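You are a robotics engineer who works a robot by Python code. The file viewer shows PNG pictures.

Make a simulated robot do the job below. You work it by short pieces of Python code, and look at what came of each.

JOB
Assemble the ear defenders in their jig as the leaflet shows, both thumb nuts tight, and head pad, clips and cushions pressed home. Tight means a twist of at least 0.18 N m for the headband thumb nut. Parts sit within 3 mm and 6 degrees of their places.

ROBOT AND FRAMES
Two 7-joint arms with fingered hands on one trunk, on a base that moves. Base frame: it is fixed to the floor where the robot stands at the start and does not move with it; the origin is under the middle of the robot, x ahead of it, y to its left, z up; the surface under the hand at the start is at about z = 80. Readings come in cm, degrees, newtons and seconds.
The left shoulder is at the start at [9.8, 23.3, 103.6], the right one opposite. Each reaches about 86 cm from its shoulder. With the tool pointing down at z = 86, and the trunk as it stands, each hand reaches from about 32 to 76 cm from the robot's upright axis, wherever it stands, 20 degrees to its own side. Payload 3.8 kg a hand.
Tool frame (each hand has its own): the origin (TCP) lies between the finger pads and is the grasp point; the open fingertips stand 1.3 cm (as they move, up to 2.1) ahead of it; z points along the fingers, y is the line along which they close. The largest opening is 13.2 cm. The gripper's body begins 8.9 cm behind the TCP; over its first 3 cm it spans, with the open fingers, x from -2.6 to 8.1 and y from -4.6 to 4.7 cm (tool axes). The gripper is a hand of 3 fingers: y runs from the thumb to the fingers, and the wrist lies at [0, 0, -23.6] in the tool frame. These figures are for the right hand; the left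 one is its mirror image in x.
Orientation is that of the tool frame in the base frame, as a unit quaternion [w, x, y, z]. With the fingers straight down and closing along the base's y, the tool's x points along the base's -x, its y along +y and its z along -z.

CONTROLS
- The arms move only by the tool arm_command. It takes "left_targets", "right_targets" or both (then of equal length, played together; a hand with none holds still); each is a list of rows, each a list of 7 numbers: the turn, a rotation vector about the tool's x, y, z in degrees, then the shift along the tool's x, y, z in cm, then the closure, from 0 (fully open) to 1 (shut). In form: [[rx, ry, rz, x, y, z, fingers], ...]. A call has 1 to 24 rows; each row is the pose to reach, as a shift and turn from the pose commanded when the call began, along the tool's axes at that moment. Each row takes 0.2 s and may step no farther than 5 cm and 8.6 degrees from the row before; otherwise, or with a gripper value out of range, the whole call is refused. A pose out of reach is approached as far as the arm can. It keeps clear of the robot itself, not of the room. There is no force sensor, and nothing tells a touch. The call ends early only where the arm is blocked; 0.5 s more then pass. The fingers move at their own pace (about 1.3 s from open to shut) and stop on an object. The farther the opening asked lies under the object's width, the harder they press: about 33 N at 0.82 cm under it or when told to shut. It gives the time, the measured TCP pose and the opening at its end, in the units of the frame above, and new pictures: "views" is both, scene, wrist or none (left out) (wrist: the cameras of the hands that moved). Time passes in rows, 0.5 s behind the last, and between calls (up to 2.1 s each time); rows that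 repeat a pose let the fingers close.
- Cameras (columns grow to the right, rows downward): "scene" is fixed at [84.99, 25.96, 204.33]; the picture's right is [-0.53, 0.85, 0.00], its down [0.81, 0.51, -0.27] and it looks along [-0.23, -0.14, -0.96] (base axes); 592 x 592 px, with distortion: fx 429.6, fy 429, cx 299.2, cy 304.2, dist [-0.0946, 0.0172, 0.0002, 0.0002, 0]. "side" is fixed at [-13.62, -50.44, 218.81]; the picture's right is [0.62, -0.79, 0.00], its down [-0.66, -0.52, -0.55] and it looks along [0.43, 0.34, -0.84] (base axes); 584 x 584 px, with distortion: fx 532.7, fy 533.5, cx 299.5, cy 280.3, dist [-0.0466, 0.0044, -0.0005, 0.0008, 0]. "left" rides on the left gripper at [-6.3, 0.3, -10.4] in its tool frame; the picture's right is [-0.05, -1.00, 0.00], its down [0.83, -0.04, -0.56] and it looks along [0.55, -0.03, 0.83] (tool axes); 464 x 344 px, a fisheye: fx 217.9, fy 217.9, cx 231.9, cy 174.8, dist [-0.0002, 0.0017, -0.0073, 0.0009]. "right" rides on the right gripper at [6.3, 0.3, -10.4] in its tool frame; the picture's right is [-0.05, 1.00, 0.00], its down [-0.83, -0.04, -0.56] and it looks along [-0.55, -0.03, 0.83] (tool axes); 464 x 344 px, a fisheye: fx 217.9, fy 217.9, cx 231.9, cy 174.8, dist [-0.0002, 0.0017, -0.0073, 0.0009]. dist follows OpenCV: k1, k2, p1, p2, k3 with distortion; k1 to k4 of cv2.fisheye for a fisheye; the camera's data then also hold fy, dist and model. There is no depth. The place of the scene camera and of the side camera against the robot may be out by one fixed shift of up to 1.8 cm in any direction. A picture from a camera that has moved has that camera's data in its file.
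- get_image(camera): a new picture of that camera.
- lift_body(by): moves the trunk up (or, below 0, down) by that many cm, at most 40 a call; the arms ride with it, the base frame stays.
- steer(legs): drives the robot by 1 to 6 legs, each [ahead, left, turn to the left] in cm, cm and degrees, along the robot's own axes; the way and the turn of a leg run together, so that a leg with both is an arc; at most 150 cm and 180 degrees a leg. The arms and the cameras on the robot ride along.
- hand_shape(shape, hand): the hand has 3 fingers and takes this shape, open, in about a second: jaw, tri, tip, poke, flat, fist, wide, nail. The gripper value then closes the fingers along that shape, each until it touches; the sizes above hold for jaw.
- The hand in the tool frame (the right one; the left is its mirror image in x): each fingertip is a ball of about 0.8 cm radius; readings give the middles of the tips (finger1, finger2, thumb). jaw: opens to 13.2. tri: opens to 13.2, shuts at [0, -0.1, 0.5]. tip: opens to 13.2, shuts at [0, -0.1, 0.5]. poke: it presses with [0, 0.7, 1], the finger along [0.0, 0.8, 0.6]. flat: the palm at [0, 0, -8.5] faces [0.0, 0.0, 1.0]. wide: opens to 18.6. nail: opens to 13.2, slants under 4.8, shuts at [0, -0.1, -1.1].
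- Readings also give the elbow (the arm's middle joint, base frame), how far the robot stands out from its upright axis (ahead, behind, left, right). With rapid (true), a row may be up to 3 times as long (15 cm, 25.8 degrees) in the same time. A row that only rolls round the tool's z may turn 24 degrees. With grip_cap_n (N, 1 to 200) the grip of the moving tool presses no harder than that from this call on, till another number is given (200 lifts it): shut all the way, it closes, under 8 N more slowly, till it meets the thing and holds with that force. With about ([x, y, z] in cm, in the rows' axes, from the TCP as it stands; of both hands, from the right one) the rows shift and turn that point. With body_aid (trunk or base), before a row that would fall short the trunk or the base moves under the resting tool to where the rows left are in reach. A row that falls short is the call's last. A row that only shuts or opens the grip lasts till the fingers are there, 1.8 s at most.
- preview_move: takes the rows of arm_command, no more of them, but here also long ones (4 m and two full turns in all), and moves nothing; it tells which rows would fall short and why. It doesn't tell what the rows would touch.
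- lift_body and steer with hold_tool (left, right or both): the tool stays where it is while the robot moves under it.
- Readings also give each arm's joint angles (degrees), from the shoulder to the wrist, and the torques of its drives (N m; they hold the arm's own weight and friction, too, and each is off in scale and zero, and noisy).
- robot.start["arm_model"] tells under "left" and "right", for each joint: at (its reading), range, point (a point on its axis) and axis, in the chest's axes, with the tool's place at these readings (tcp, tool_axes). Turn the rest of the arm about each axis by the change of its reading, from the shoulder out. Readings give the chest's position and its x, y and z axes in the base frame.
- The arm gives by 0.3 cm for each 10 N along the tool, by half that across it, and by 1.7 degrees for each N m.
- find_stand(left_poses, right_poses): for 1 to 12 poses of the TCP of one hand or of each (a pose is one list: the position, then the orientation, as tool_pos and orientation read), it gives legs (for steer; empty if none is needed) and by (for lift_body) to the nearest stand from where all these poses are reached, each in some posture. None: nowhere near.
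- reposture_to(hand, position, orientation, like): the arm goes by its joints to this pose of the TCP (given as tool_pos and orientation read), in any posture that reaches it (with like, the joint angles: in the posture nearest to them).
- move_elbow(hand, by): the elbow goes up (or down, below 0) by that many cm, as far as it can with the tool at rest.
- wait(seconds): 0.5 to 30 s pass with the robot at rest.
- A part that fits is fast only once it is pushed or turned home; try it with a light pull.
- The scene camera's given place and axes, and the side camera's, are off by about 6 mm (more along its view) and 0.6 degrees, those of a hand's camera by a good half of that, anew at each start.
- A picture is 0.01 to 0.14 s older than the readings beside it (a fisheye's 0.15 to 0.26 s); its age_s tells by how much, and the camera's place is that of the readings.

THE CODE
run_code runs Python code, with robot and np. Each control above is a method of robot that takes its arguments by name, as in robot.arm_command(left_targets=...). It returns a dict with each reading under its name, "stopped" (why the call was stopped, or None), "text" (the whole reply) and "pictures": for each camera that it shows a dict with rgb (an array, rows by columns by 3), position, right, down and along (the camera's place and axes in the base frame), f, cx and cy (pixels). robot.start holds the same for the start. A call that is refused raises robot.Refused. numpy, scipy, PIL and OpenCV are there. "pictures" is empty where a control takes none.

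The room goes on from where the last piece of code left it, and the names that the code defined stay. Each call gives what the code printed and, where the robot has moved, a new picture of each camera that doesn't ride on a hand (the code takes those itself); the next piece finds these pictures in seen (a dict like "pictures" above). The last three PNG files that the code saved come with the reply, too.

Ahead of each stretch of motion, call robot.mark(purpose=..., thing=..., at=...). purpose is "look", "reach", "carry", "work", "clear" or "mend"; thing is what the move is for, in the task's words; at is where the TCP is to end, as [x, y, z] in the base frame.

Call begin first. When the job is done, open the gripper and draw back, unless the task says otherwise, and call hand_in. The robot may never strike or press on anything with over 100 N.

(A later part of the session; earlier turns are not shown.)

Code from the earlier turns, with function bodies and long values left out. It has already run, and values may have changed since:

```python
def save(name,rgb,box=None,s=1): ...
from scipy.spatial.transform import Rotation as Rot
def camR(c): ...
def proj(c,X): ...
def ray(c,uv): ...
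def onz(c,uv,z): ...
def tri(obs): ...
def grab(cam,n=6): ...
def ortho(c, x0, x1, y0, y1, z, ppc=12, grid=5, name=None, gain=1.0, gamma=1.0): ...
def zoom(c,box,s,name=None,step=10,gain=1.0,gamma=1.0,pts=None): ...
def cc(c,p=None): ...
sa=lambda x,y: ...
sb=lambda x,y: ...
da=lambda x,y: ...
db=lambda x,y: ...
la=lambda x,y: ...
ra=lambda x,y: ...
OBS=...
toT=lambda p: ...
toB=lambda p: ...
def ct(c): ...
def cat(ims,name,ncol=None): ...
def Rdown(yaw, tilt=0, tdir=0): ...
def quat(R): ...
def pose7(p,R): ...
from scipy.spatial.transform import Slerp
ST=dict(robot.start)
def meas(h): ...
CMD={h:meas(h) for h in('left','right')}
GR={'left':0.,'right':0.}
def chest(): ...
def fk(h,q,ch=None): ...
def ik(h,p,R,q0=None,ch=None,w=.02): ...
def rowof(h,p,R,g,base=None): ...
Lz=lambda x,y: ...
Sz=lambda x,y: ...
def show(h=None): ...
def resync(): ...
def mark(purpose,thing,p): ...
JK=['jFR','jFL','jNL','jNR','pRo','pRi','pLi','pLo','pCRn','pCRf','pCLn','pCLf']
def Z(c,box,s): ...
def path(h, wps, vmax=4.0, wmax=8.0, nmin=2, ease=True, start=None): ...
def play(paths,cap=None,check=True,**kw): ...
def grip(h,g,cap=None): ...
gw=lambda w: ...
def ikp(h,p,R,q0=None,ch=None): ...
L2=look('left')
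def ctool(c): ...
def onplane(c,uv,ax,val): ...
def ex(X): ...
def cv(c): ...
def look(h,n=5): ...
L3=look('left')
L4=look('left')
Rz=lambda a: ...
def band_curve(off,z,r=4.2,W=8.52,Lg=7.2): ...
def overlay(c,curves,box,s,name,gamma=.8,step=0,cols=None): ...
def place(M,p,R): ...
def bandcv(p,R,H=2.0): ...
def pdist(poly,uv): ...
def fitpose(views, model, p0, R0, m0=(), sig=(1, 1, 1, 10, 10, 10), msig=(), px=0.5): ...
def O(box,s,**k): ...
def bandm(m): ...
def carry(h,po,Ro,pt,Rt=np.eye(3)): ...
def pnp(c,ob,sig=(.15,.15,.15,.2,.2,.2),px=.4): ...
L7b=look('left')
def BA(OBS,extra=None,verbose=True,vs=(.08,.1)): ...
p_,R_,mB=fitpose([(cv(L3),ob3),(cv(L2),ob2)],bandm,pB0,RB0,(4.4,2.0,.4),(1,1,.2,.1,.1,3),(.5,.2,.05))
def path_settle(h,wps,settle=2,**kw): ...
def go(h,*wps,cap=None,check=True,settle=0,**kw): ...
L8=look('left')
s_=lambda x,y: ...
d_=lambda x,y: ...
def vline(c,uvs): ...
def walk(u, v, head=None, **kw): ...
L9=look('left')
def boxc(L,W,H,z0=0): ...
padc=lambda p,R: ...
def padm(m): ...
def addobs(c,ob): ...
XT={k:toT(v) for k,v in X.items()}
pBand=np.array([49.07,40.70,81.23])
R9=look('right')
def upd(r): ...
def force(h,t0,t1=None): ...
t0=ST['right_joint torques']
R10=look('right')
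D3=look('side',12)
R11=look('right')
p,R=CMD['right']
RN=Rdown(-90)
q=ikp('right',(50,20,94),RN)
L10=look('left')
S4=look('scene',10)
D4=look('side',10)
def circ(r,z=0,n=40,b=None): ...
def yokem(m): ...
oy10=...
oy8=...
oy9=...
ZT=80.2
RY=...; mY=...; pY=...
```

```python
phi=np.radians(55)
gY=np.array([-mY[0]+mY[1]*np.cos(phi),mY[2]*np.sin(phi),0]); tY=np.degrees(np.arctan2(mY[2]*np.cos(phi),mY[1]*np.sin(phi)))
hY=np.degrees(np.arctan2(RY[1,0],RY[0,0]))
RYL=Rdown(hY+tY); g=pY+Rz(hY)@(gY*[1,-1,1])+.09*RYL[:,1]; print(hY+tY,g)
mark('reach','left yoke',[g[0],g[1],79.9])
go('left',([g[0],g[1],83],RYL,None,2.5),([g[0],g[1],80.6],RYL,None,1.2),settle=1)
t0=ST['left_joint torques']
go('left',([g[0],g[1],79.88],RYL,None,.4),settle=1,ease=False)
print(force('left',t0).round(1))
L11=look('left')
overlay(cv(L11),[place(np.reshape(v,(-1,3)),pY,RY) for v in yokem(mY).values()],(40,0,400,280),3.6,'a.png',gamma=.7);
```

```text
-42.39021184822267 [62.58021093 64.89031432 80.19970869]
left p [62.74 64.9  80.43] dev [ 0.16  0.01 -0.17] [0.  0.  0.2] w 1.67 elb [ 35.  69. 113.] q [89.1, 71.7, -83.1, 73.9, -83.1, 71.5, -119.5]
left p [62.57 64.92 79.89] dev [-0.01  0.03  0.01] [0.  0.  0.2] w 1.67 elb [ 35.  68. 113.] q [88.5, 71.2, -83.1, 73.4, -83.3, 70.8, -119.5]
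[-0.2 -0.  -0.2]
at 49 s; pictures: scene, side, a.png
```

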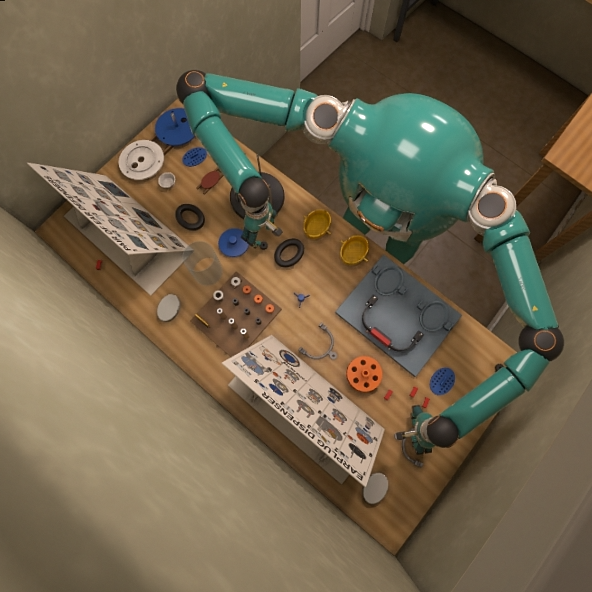

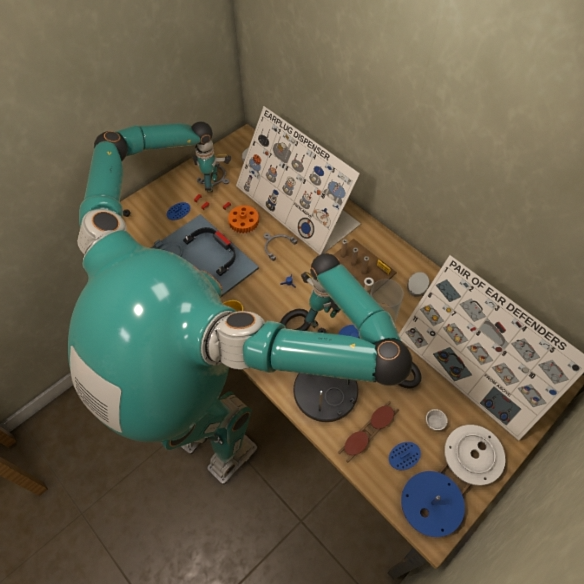

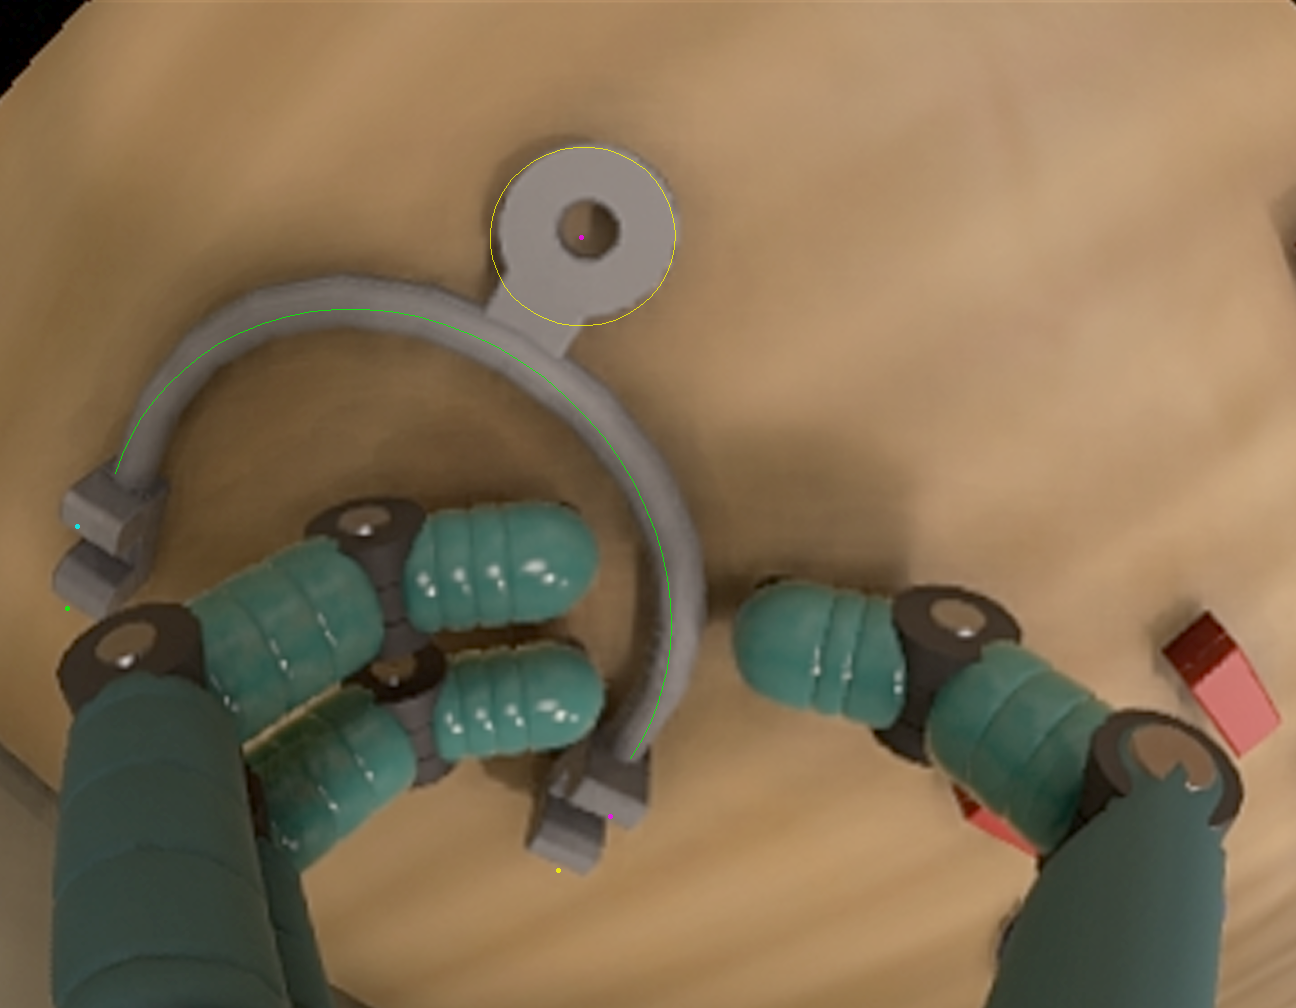

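```python
p,R=CMD['left']
go('left',(p+[0,0,-.25],R,None,.3),nmin=1,ease=False)
print(force('left',t0).round(1),ST['left_fingertips'])
grip('left',1,cap=6)
print(force('left',t0).round(1))
L12=look('left')
overlay(cv(L12),[place(np.reshape(v,(-1,3)),pY,RY) for v in yokem(mY).values()],(40,0,400,280),3.6,'a.png',gamma=.7);
```

```text
left p [62.56 64.87 79.68] dev [-0.03 -0.02  0.05] [0.  0.  0.2] w 1.69 elb [ 35.  68. 113.] q [88.3, 71.1, -83.1, 73.3, -83.4, 70.7, -119.6]
[-0.6  0.   2.2] [[-1.19, 1.71, -1.12], [1.18, 1.71, -1.14], [0.05, -1.82, -1.15]]
left p [62.57 64.87 79.67] dev [-0.01 -0.02  0.04] [-0.2 -0.1  0.2] w 0.69 elb [ 35.  68. 113.] q [88.3, 71.1, -83.1, 73.3, -83.4, 70.7, -119.6]
  tips [[-1.24, 1.16, -1.15], [1.14, 1.07, -1.04], [-0.08, -1.17, -1.21]]
[0.5 0.4 2. ]
at 50 s; pictures: scene, side, a.png
```

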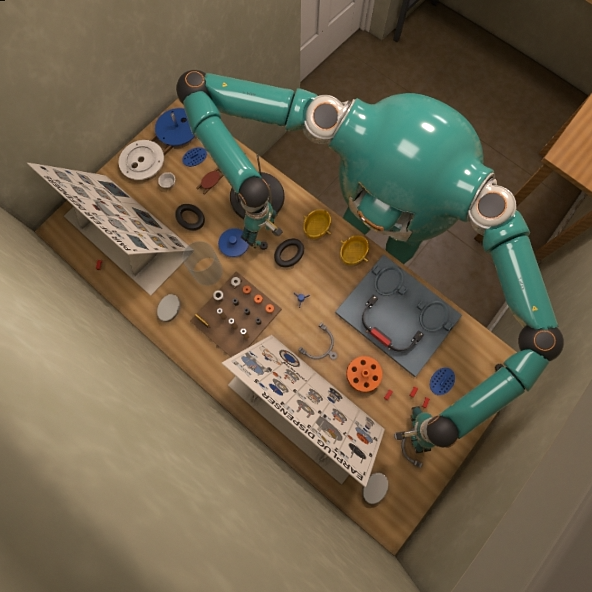

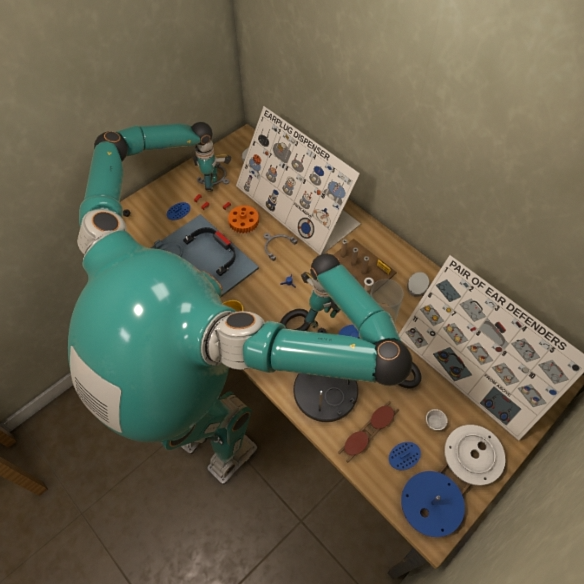

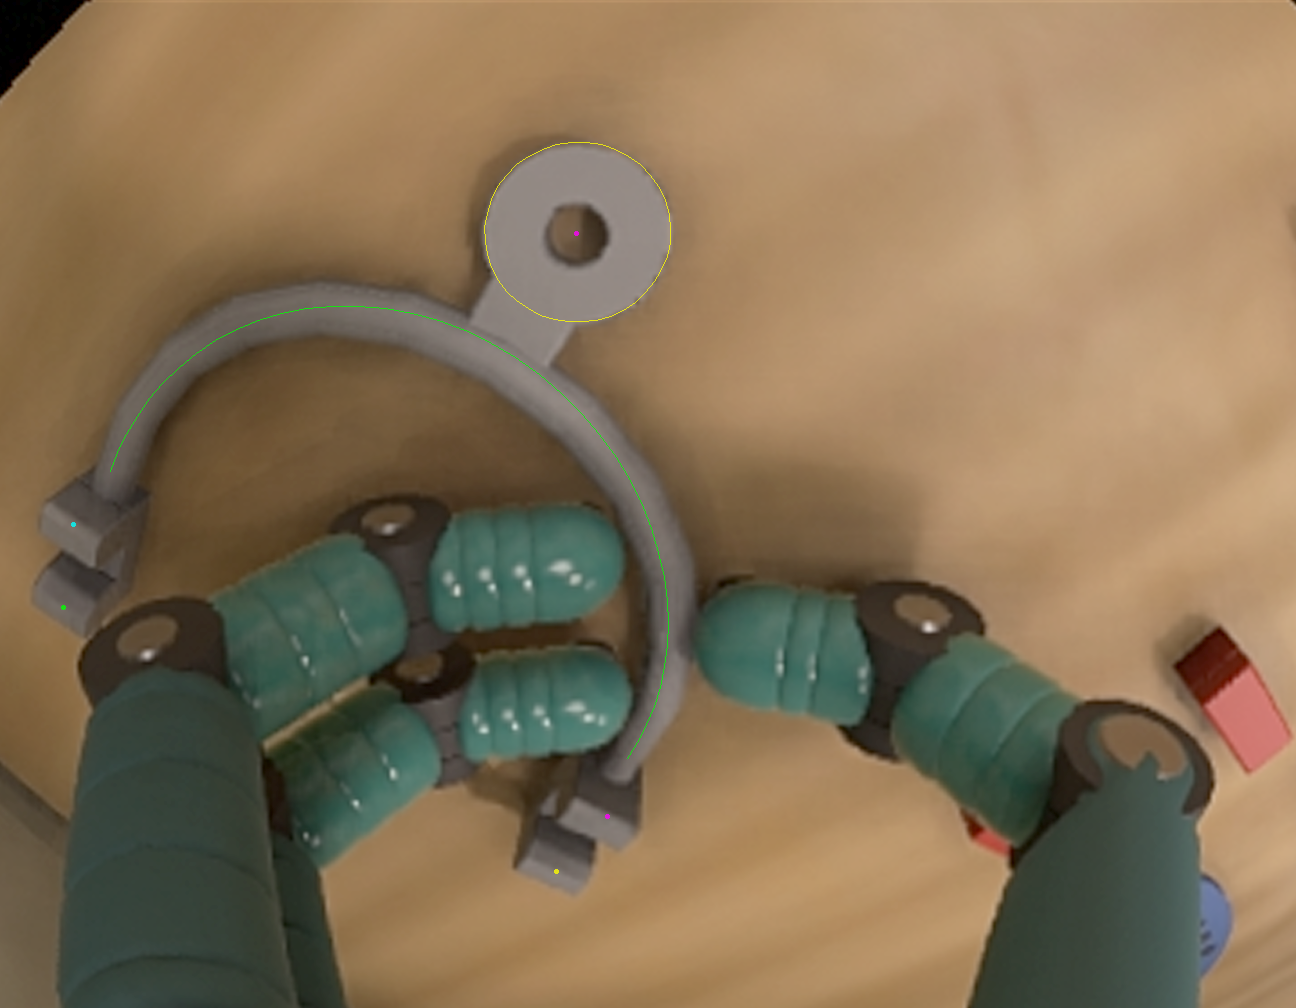

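```python
mark('carry','left yoke',[36.9,45.3,82.2])
p,R=CMD['left']
go('left',(p+[0,0,1.6],R,1,.8),(p+[0,0,6],R,1,2),settle=2,ease=False)
L13=look('left');R12=look('right')
print(ST['left_fingertips'])
overlay(cv(L13),[place(np.reshape(v,(-1,3)),pY+[0,0,6],RY) for v in yokem(mY).values()],(40,0,400,280),3.6,'a.png',gamma=.7);
overlay(cv(R12),[XT[k] for k in XT],(0,0,464,344),2.8,'b.png');
```

```text
left p [62.63 65.06 85.64] dev [0.05 0.17 0.01] [-0.  -0.1  0.2] w 0.49 elb [ 34.  69. 115.] q [93.0, 74.6, -81.0, 76.1, -82.1, 77.2, -119.0]
[[-1.24, 1.16, -1.15], [1.14, 1.07, -1.04], [-0.02, -1.1, -1.31]]
at 51 s; pictures: scene, side, a.png, b.png
```

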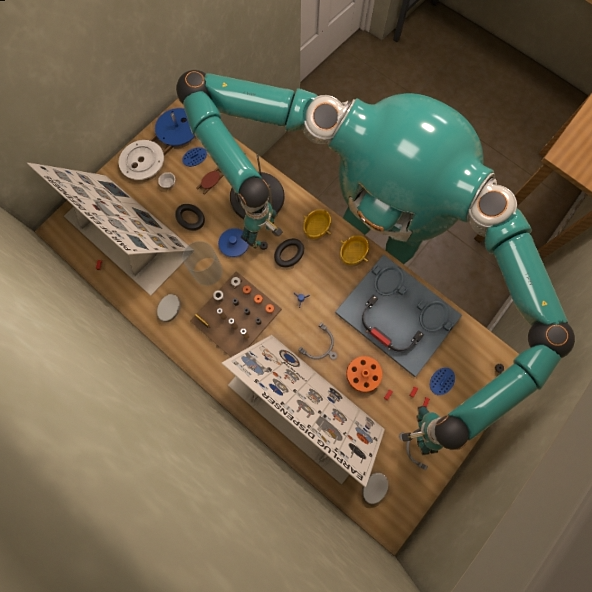

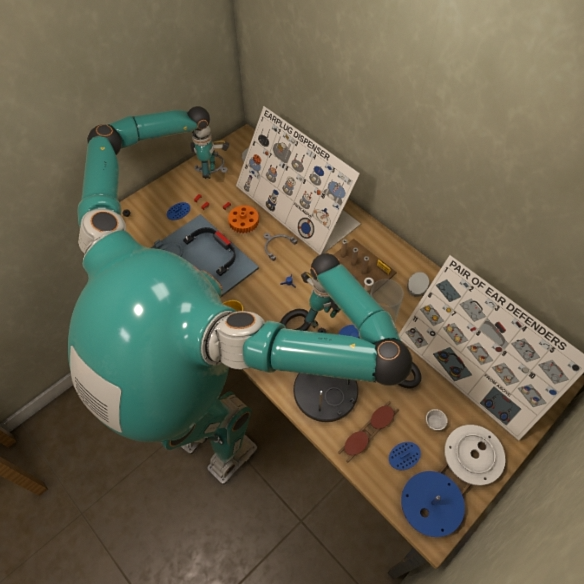

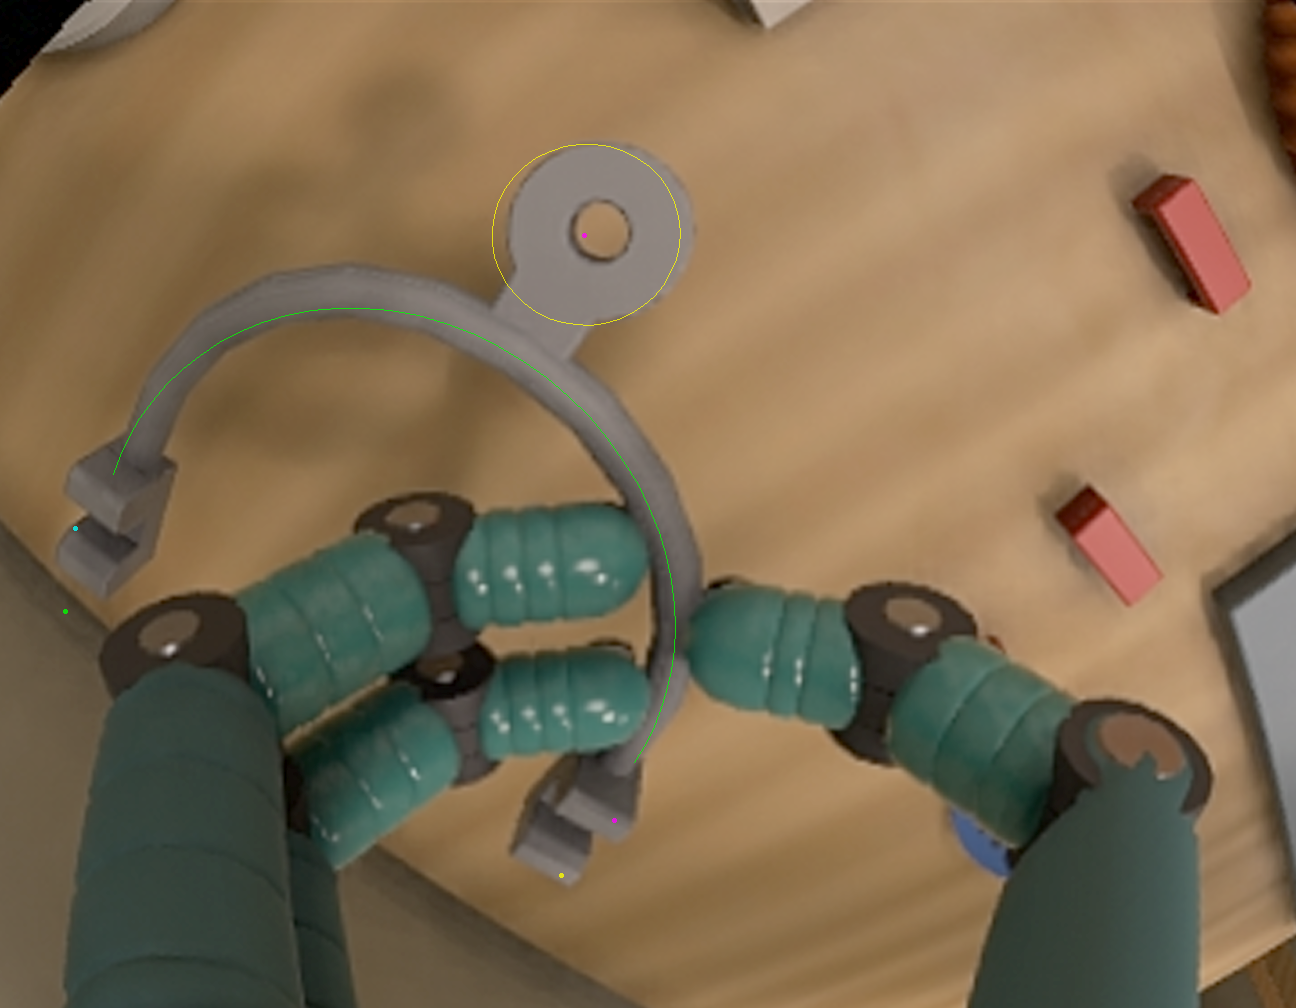

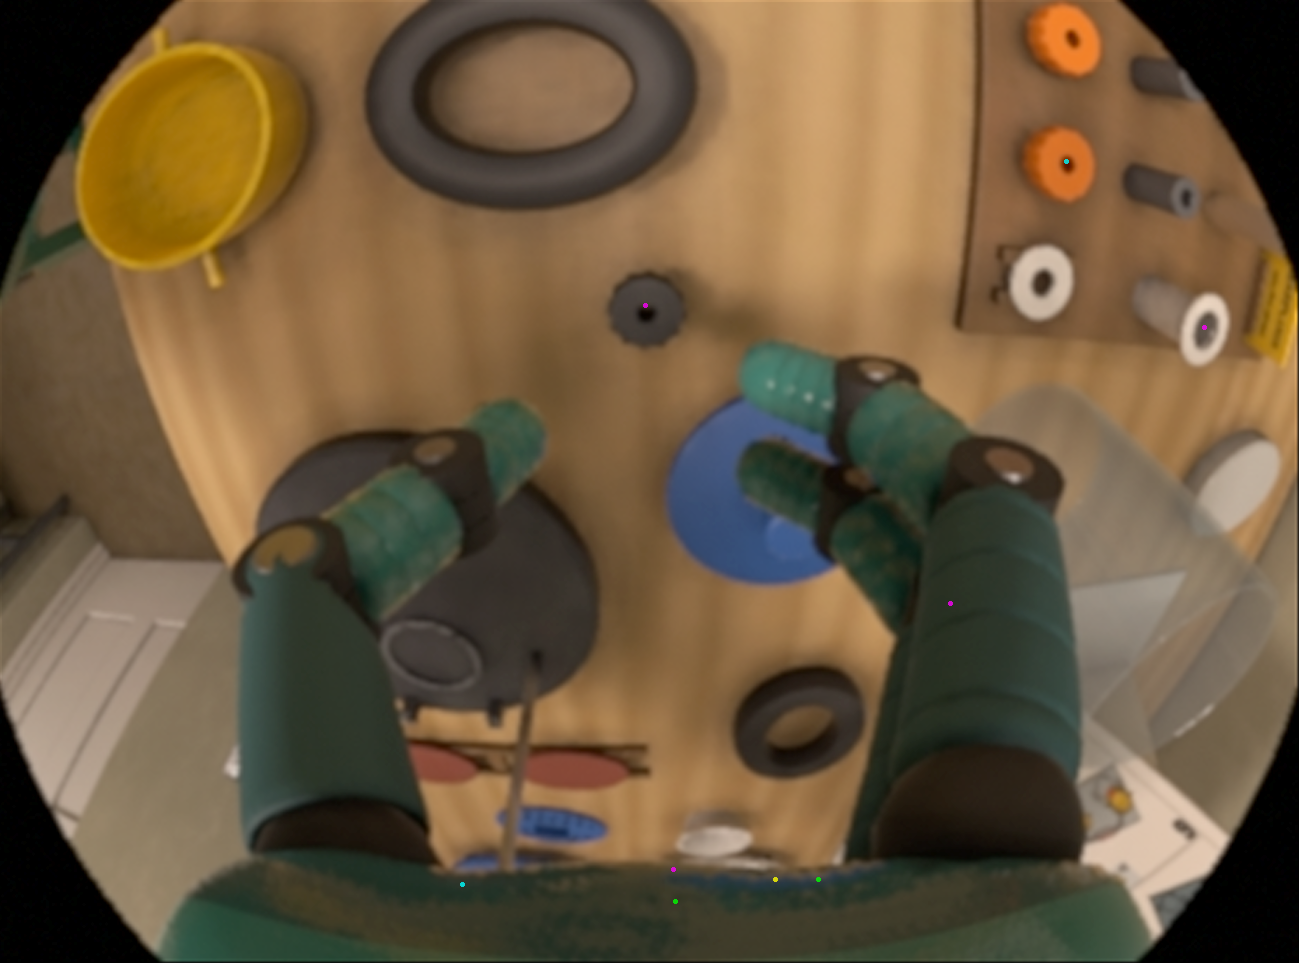

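```python
addobs(R12,O((0,0),2.8,nut1=[(646,313)],or3=[(1067,163)],bush=[(1205,329)]))
print('nut1',tri([(cv(c),np.array(uv)) for c,uv in OBS['nut1']]))
a3=lambda x,y:(cv(L3),np.array((280+x/8,y/8))); a2=lambda x,y:(cv(L2),np.array((260+x/6,y/6)))
p0=np.array([45.95,76.9,80.2])
for nm,a,b in [('blk rear out',(818,88),(172,78)),('blk rear in',(795,372),(165,207)),('blk front in',(1135,503),(355,238)),('stud top',(1197,320),(318,147)),('stud base',(1025,318),(294,158))]:
    r=tri([a3(*a),a2(*b)]); print(nm,r[0].round(2),r[1])
# strip end from L7b and R10
e1=tri([(cv(L7b),np.array((200+760/4,115/4))),(cv(L8),np.array((1016/2.8,80/2.8)))]);print(e1)
cat([zoom(L2,(275,5,330,45),14,gamma=.6),zoom(L8,(240,100,295,140),14,gamma=.6),zoom(R10,(20,5,110,70),8.5,gamma=.6),zoom(L4,(235,262,290,302),14,gamma=.5)],'a.png',2)
for z in (81.9,82.1,82.3,82.5): print(z,onz(cv(L3),(280+885/8,211/8),z).round(2))
```

```text
nut1 (array([49.08169879, -4.20559724, 81.67143789]), [array([-0.1,  0.2]), array([0.1, 0.4]), array([-0.3, -0. ]), array([0.5, 0.2]), array([-0.3, -2.2])])
blk rear out [55.42 70.35 81.16] [array([-0.1, -0.3]), array([0. , 0.2])]
blk rear in [53.54 70.32 81.2 ] [array([-0. ,  0.1]), array([-0. , -0.1])]
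blk front in [53.57 67.64 81.1 ] [array([-0. ,  0.4]), array([ 0. , -0.2])]
stud top [54.52 68.68 83.05] [array([0. , 0.1]), array([-0. , -0.1])]
stud base [54.56 68.54 80.78] [array([-0. , -0.6]), array([0. , 0.4])]
(array([41.88620326, 31.94747114, 82.88728694]), [array([ 3. , -0.4]), array([-1.2, -0.5])])
81.9 [54.6  70.17 81.9 ]
82.1 [54.55 70.26 82.1 ]
82.3 [54.51 70.35 82.3 ]
82.5 [54.46 70.44 82.5 ]
at 51 s; pictures: a.png
```

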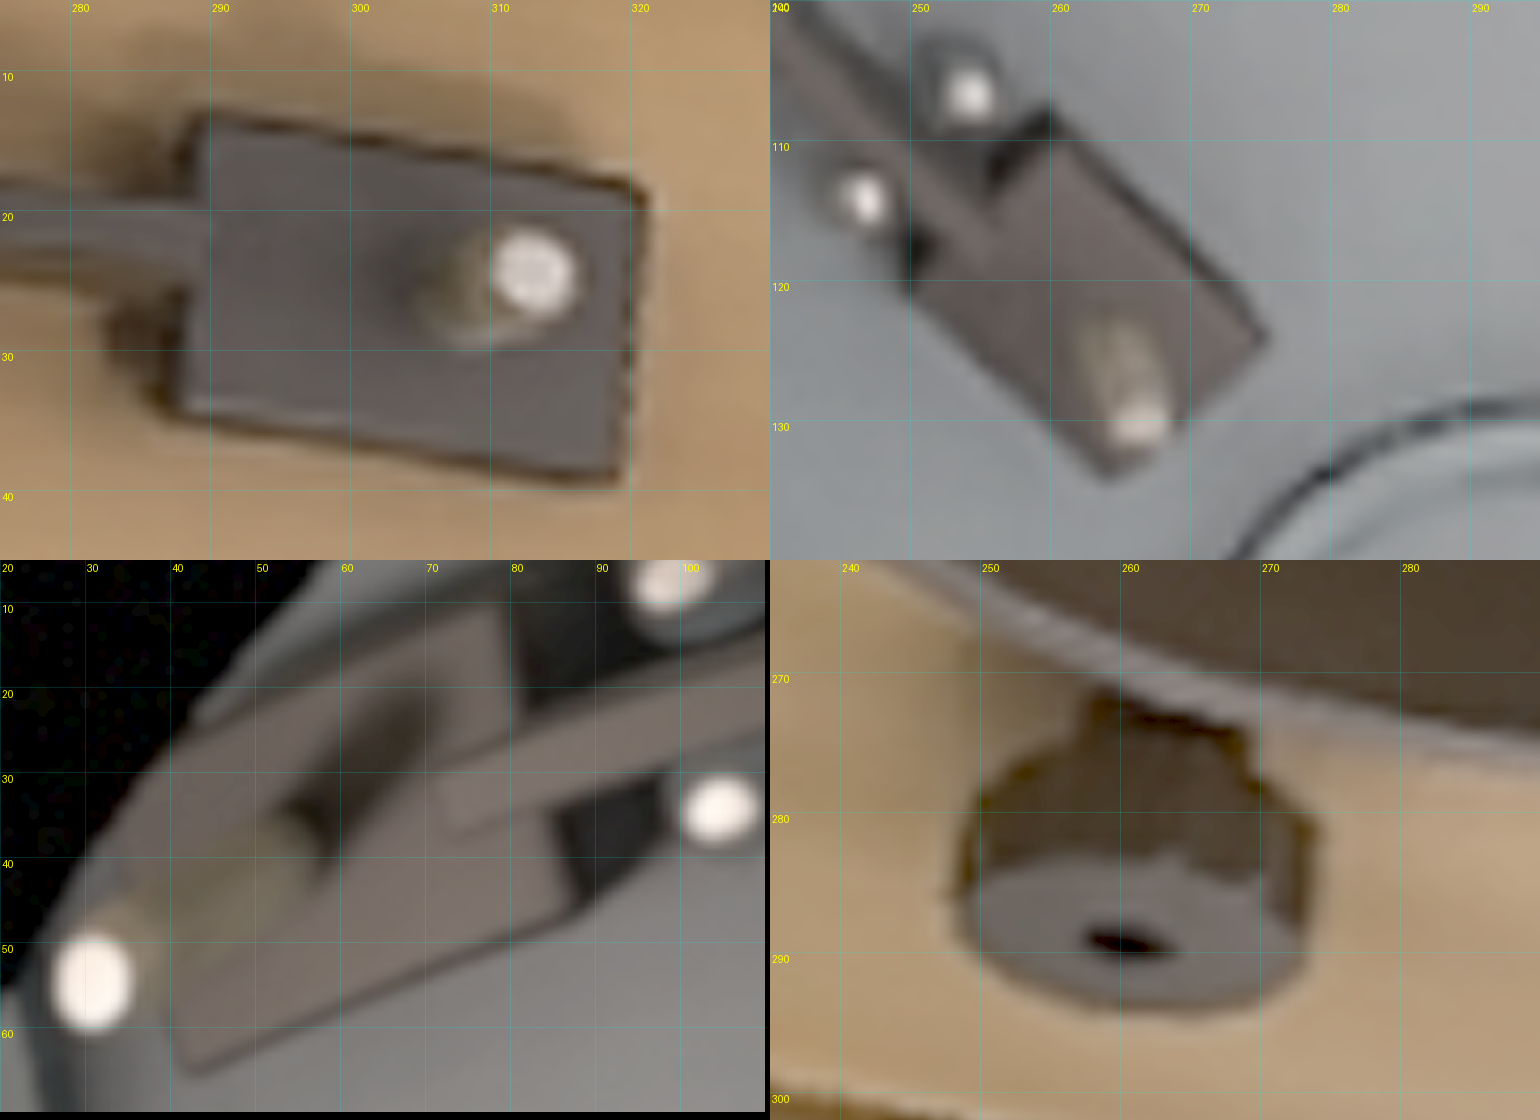

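```python
addobs(L11,O((40,0),3.6,yL=[(588,229)]))
X=BA(OBS,ex,'nsy'); XT={k:toT(v) for k,v in X.items()}
n2=XT['nut2']
def nutc(p,H=1.75,h=.8,r=1.2,rh=.6): return [circ(r,H)+p,circ(r,h)+p,circ(rh,0)+p]
pn=np.array([n2[0],n2[1],80.12])
cat([overlay(cv(L4),nutc(pn),(240,262,285,302),14,None,gamma=.5),overlay(cv(L2),nutc(pn),(215,198,260,238),14,None,gamma=.5),overlay(cv(R12),nutc(np.r_[XT['nut1'][:2],80.12]),(208,90,253,130),14,None,gamma=.5),overlay(cv(L8),nutc(pn),(172,220,217,260),14,None,gamma=.5)],'a.png',2)
```

```text
scene [-1.13 -0.08 -0.26 -0.81  0.29  0.12] [0.29 0.33 0.2  0.15 0.13 0.07]
side [ 1.79  0.36  0.97  0.29 -0.32  0.09] [0.43 0.54 0.28 0.19 0.14 0.08]
left [ 0.37 -0.08  0.24 -0.32 -0.03  0.24] [0.06 0.11 0.13 0.09 0.09 0.08]
right [ 0.16  0.28 -0.06 -0.63  0.2  -0.11] [0.07 0.11 0.13 0.12 0.1  0.1 ]
  view left 19 [ 0.14  0.02  0.01  0.02  0.08 -0.01] 
  view left 20 [-0.08 -0.14  0.02  0.07 -0.06  0.07] 
  view right 9 [ 0.04 -0.04  0.03  0.02 -0.01  0.03] 
  view right 9 [-0.05  0.02 -0.02 -0.07  0.   -0.07] 
  view left 9 [-0.03 -0.02 -0.06  0.01 -0.03 -0.05] 
  view right 12 [ 0.02  0.01 -0.03  0.    0.05 -0.03] 
  view left 11 [ 0.24  0.09 -0.19 -0.22 -0.3   0.11] loose
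  view left 11 [-0.14  0.4   0.17 -0.21  0.27 -0.35] loose
  view left 7 [-0.01 -0.    0.1   0.11 -0.34 -0.13] loose
  view left 14 [-0.06 -0.03  0.02 -0.06 -0.06 -0.02] 
  view left 11 [ 0.05  0.   -0.03 -0.04  0.04 -0.02] 
  view left 6 [ 0.01  0.    0.02  0.01 -0.03  0.05] 
  view right 3 [-0.   -0.07  0.    0.04 -0.03  0.07] 
  view left 4 [ 0.02  0.03 -0.01 -0.01  0.07  0.01] 
  view right 5 [ 0.02  0.13  0.02 -0.04  0.02 -0.02] 
  view right 5 [-0.01 -0.01 -0.    0.01 -0.02  0.01] 
  view left 1 [-0.01  0.09  0.04 -0.02 -0.   -0.  ] 
nut2 [33.14 73.37 81.79] max res 0.7
nut1 [49.07 -4.26 81.64] max res 0.5
st1 [73.43 10.63 88.24] max res 0.4
st2 [73.48  6.16 88.15] max res 0.3
st3 [73.51  1.74 88.26] max res 0.2
studN [37.48 68.71 83.  ] max res 0.9
yR [61.48 33.67 80.53] max res 0.4
studF [54.53 68.67 82.98] max res 0.8
sL [40.95 49.19 84.33] max res 0.0
sR [40.73 32.17 84.23] max res 0.1
yL [67.33 61.96 80.68] max res 0.3
at 51 s; pictures: a.png
```

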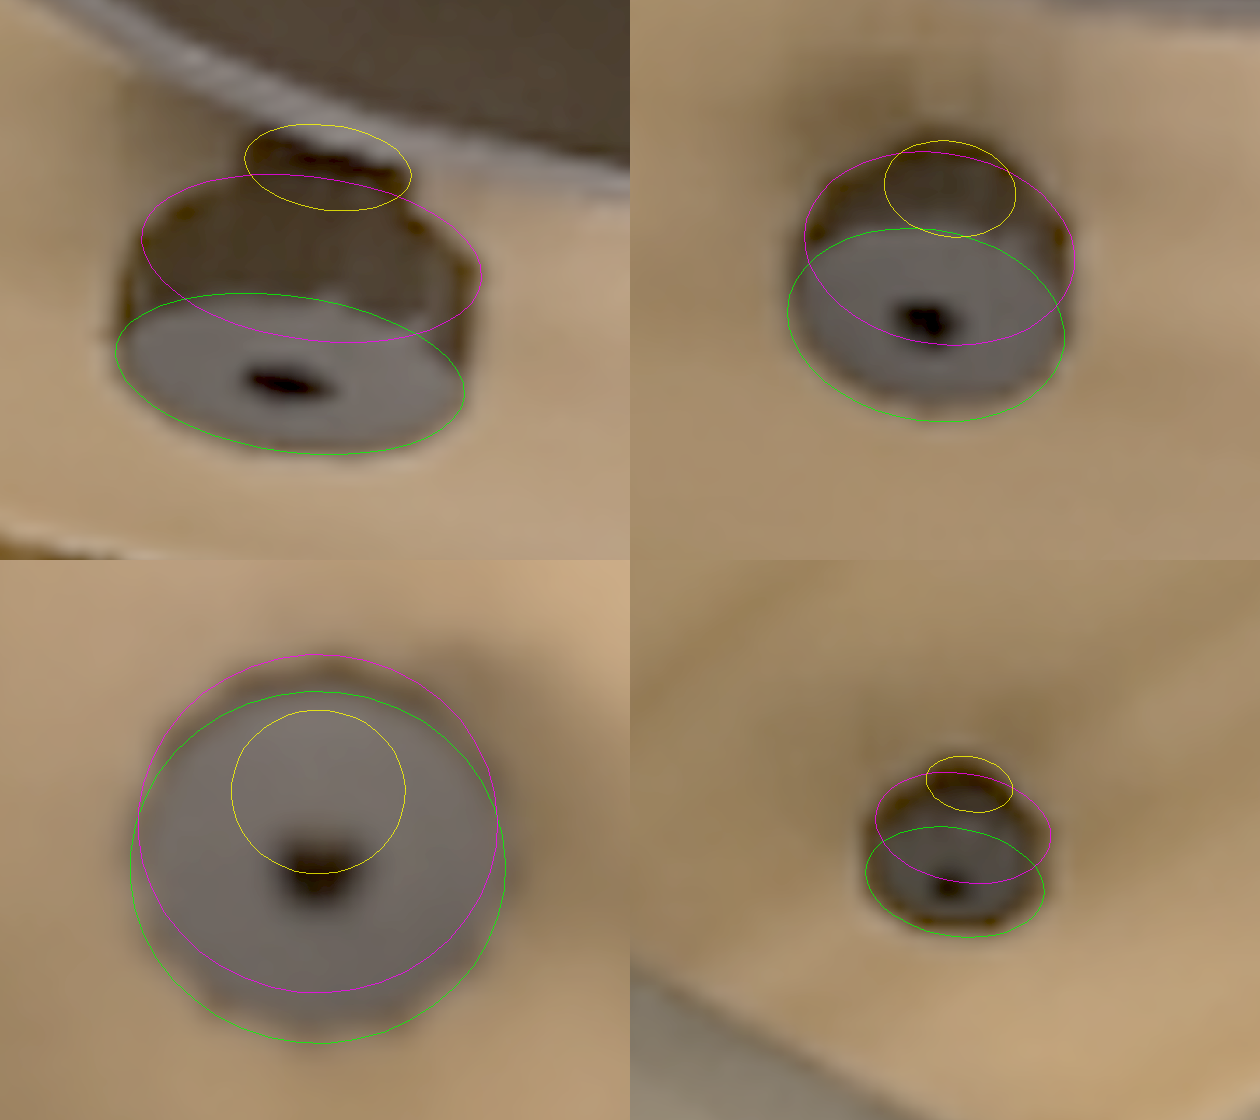

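```python
n1=XT['nut1'].copy(); n1[:2]=onz(cv(R12),(646/2.8,313/2.8),81.75)[:2]; print(n1)
g=np.array([n1[0]-.2,n1[1],81.88])
mark('reach','thumb nut',g)
go('right',(g+[0,0,2],RN,gw(3.6),2.5),(g,RN,gw(3.6),1.2),settle=1)
R13=look('right')
grip('right',1,cap=15)
R14=look('right')
cat([overlay(cv(c),nutc(np.r_[n1[:2],80.1],1.68,.85),(170,100,300,220),6,None,gamma=.6) for c in (R13,R14)],'a.png')
```

```text
[49.06804404 -4.26214265 81.63543012]
right p [48.72 -4.21 81.88] dev [-0.15  0.05  0.  ] [-0.1 -0.2  0. ] w 3.66 elb [ 40. -31. 115.] q [79.0, 87.9, -76.8, 137.8, 77.8, -71.8, 79.2]
right p [48.72 -4.22 81.91] dev [-0.15  0.04  0.03] [-0.2 -0.2  0. ] w 1.71 elb [ 40. -31. 115.] q [79.1, 88.0, -76.8, 137.8, 77.8, -71.9, 79.2]
  tips [[1.28, 1.74, 0.56], [-1.25, 1.63, 0.55], [0.0, -1.65, 0.39]]
at 54 s; pictures: scene, side, a.png
```

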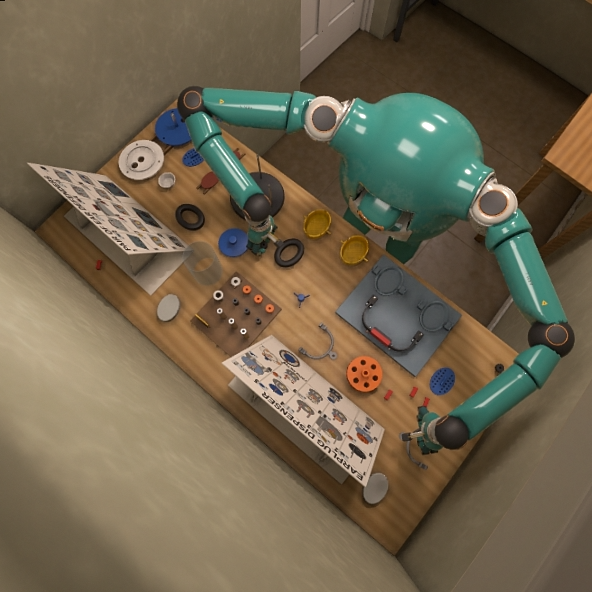

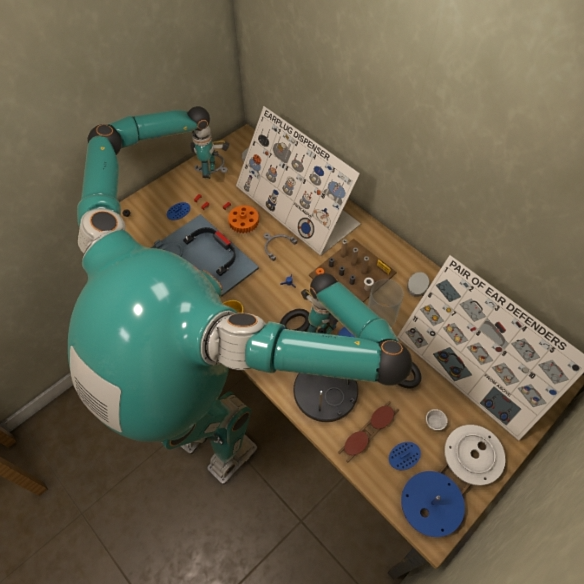

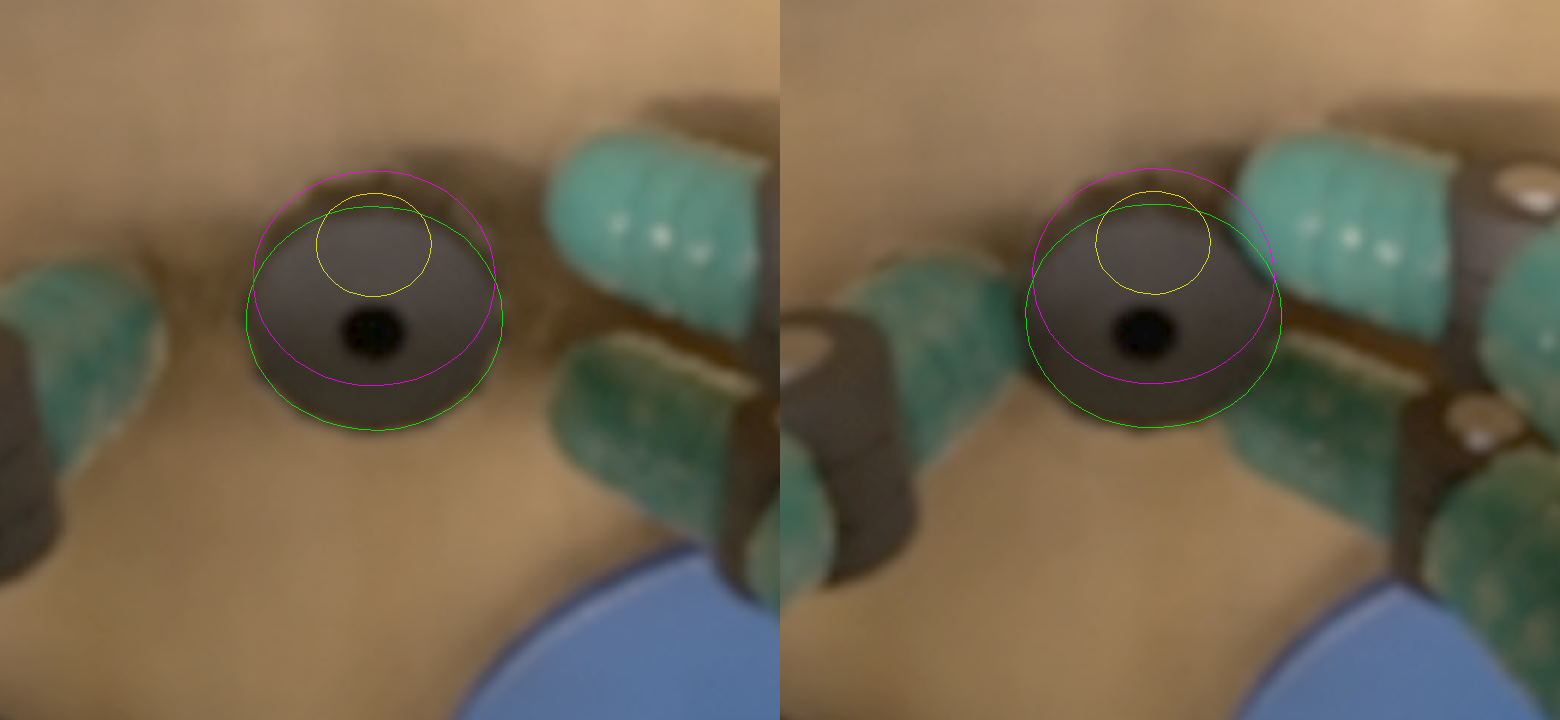

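```python
def walkby(du,dv,dh=0,**kw):
    c,C=chest(); hT=np.degrees(np.arctan2(C[1,1],C[0,1]))-90; d=Rz(-hT)@np.array([du,dv,0.])
    legs=[[float(d[0]),float(d[1]),float(dh)]]
    r=upd(robot.steer(legs=legs,**kw)); resync(); show(); return r
mark('carry','thumb nut',(54,4,93))
go('right',(g+[0,0,4],RN,1,2.5),((54,4,93),Rdown(-50)))
mark('carry','left yoke',[36.9,45.3,84.5])
walkby(-8,2)
# in-hand pose of the yoke, from L13
oy13=O((40,0),3.6,w=[(143,440),(180,365),(250,305),(350,289),(470,318),(560,385),(635,480),(680,590),(665,700),(628,755)],e=[(602,231)],er=[(602,143),(695,231),(509,231)],p1=[(100,497)],p2=[(85,565)],m1=[(597,815)],m2=[(548,858)])
oy11=O((40,0),3.6,w=[(140,465),(185,368),(260,318),(350,302),(470,327),(560,385),(640,480),(683,590),(668,700),(637,750)],e=[(588,229)],er=[(588,143),(678,229),(498,229)],p1=[(97,513)],p2=[(83,588)],m1=[(611,803)],m2=[(565,855)])
pY,RY,mY=fitpose([(cv(L10),oy10),(cv(L8),oy8),(cv(L9),oy9),(cv(L11),oy11)],yokem,np.array([67.3,62,80.1]),Rz(285.5),mY,(1,1,.03,.3,.3,5),(.5,.5,.5,.2,.2,.2,.3,.3,.5))
ph,Rh,_=fitpose([(cv(L13),oy13)],lambda m:yokem(mY),pY+[0,0,6.05],RY,sig=(1,1,.15,10,10,10))
def inhand(c,p,R): pt,Rt=c['tool']; return Rt.T@(p-pt),Rt.T@R
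HY=inhand(L13,ph,Rh); print(HY[0])
def tool_for(H,p,R=np.eye(3)): Rt=R@H[1].T; return np.asarray(p)-Rt@H[0],Rt
p,R=tool_for(HY,[40.88,49.2,85.0]); print(p); ikp('left',p,R)
```

```text
right p [53.84  4.   92.96] dev [-0.16  0.   -0.04] [-0.   0.2 -0.1] w 1.7 elb [ 47. -25. 118.] q [95.9, 74.7, -68.4, 126.7, 95.9, -87.2, 41.9]
left p [54.51 67.   85.64] dev [0. 0. 0.] [0. 0. 0.] w 0.57 elb [ 26.  71. 116.] q [92.1, 73.8, -81.4, 75.3, -82.1, 76.7, -119.4]
right p [45.68  6.   93.02] dev [0. 0. 0.] [0. 0. 0.] w 1.7 elb [ 39. -23. 118.] q [95.9, 74.7, -68.4, 126.7, 95.9, -87.1, 42.0]
base [ 4.1 19.6] -0.0 chest [  5.9  20.1 113.5] [0.946, -0.0017, -0.3242] [-43.1, 5.1] t 57.8
p [67.34 61.99 80.1 ] rot [-0.1  0.2 -0.2] m [ 7.12  5.37  4.87  0.37  0.5   1.04 -0.06  1.75  0.91] sd [0.01 0.02 0.03 0.31 0.29 0.15 0.12 0.12 0.04 0.07 0.1  0.02 0.1  0.11
 0.09] rms 1.15
p [67.26 61.83 86.17] rot [-3.   2.7 -2.2] m [] sd [0.02 0.02 0.09 0.67 0.47 0.2 ] rms 1.26
[-5.43155511  0.80330596 -0.59039918]
[36.81773214 45.52055431 84.3252246 ]
ik [ 90.  72. -79. 131. -97.  82.  16.] 0.0 elbow [ 26.  71. 115.] wrist [ 38.  44. 108.]
at 58 s; pictures: scene, side
```

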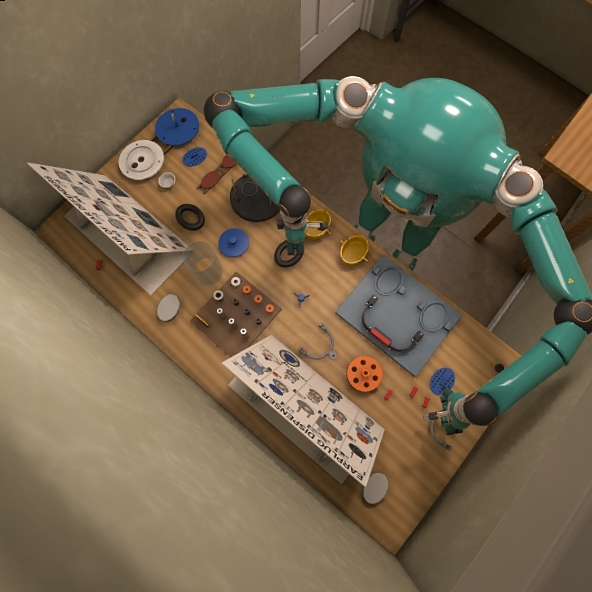

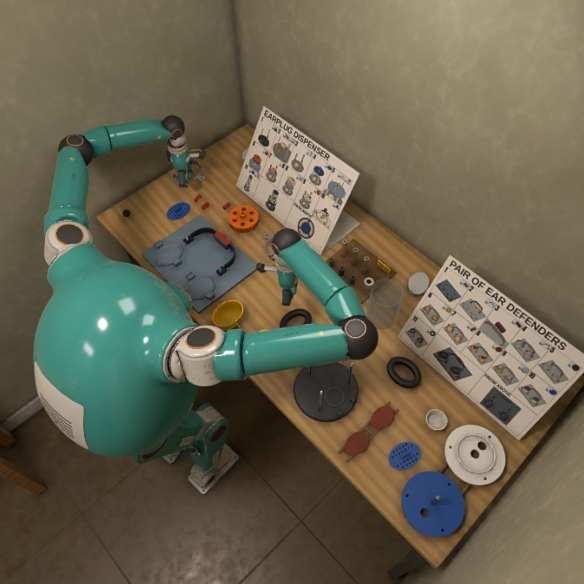

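```python
Rm=Slerp([0,1],Rot.from_matrix([CMD['left'][1],R]))(.45).as_matrix()
go('left',((46,58,88),Rm),(p+[.3,.4,2],R),(p,R,1,1.2),settle=2)
L14=look('left')
overlay(cv(L14),[place(np.reshape(v,(-1,3)),[40.88,49.2,85.0],np.eye(3)) for v in yokem(mY).values()]+[XT[k] for k in JK+['sL','sR']],(40,0,400,280),3.8,'a.png',gamma=.7);
```

```text
left p [36.87 45.58 84.19] dev [ 0.05  0.06 -0.14] [0.2 0.  0.1] w 0.46 elb [ 26.  70. 116.] q [94.5, 73.1, -84.1, 131.3, -95.8, 78.8, 15.9]
at 61 s; pictures: scene, side, a.png
```

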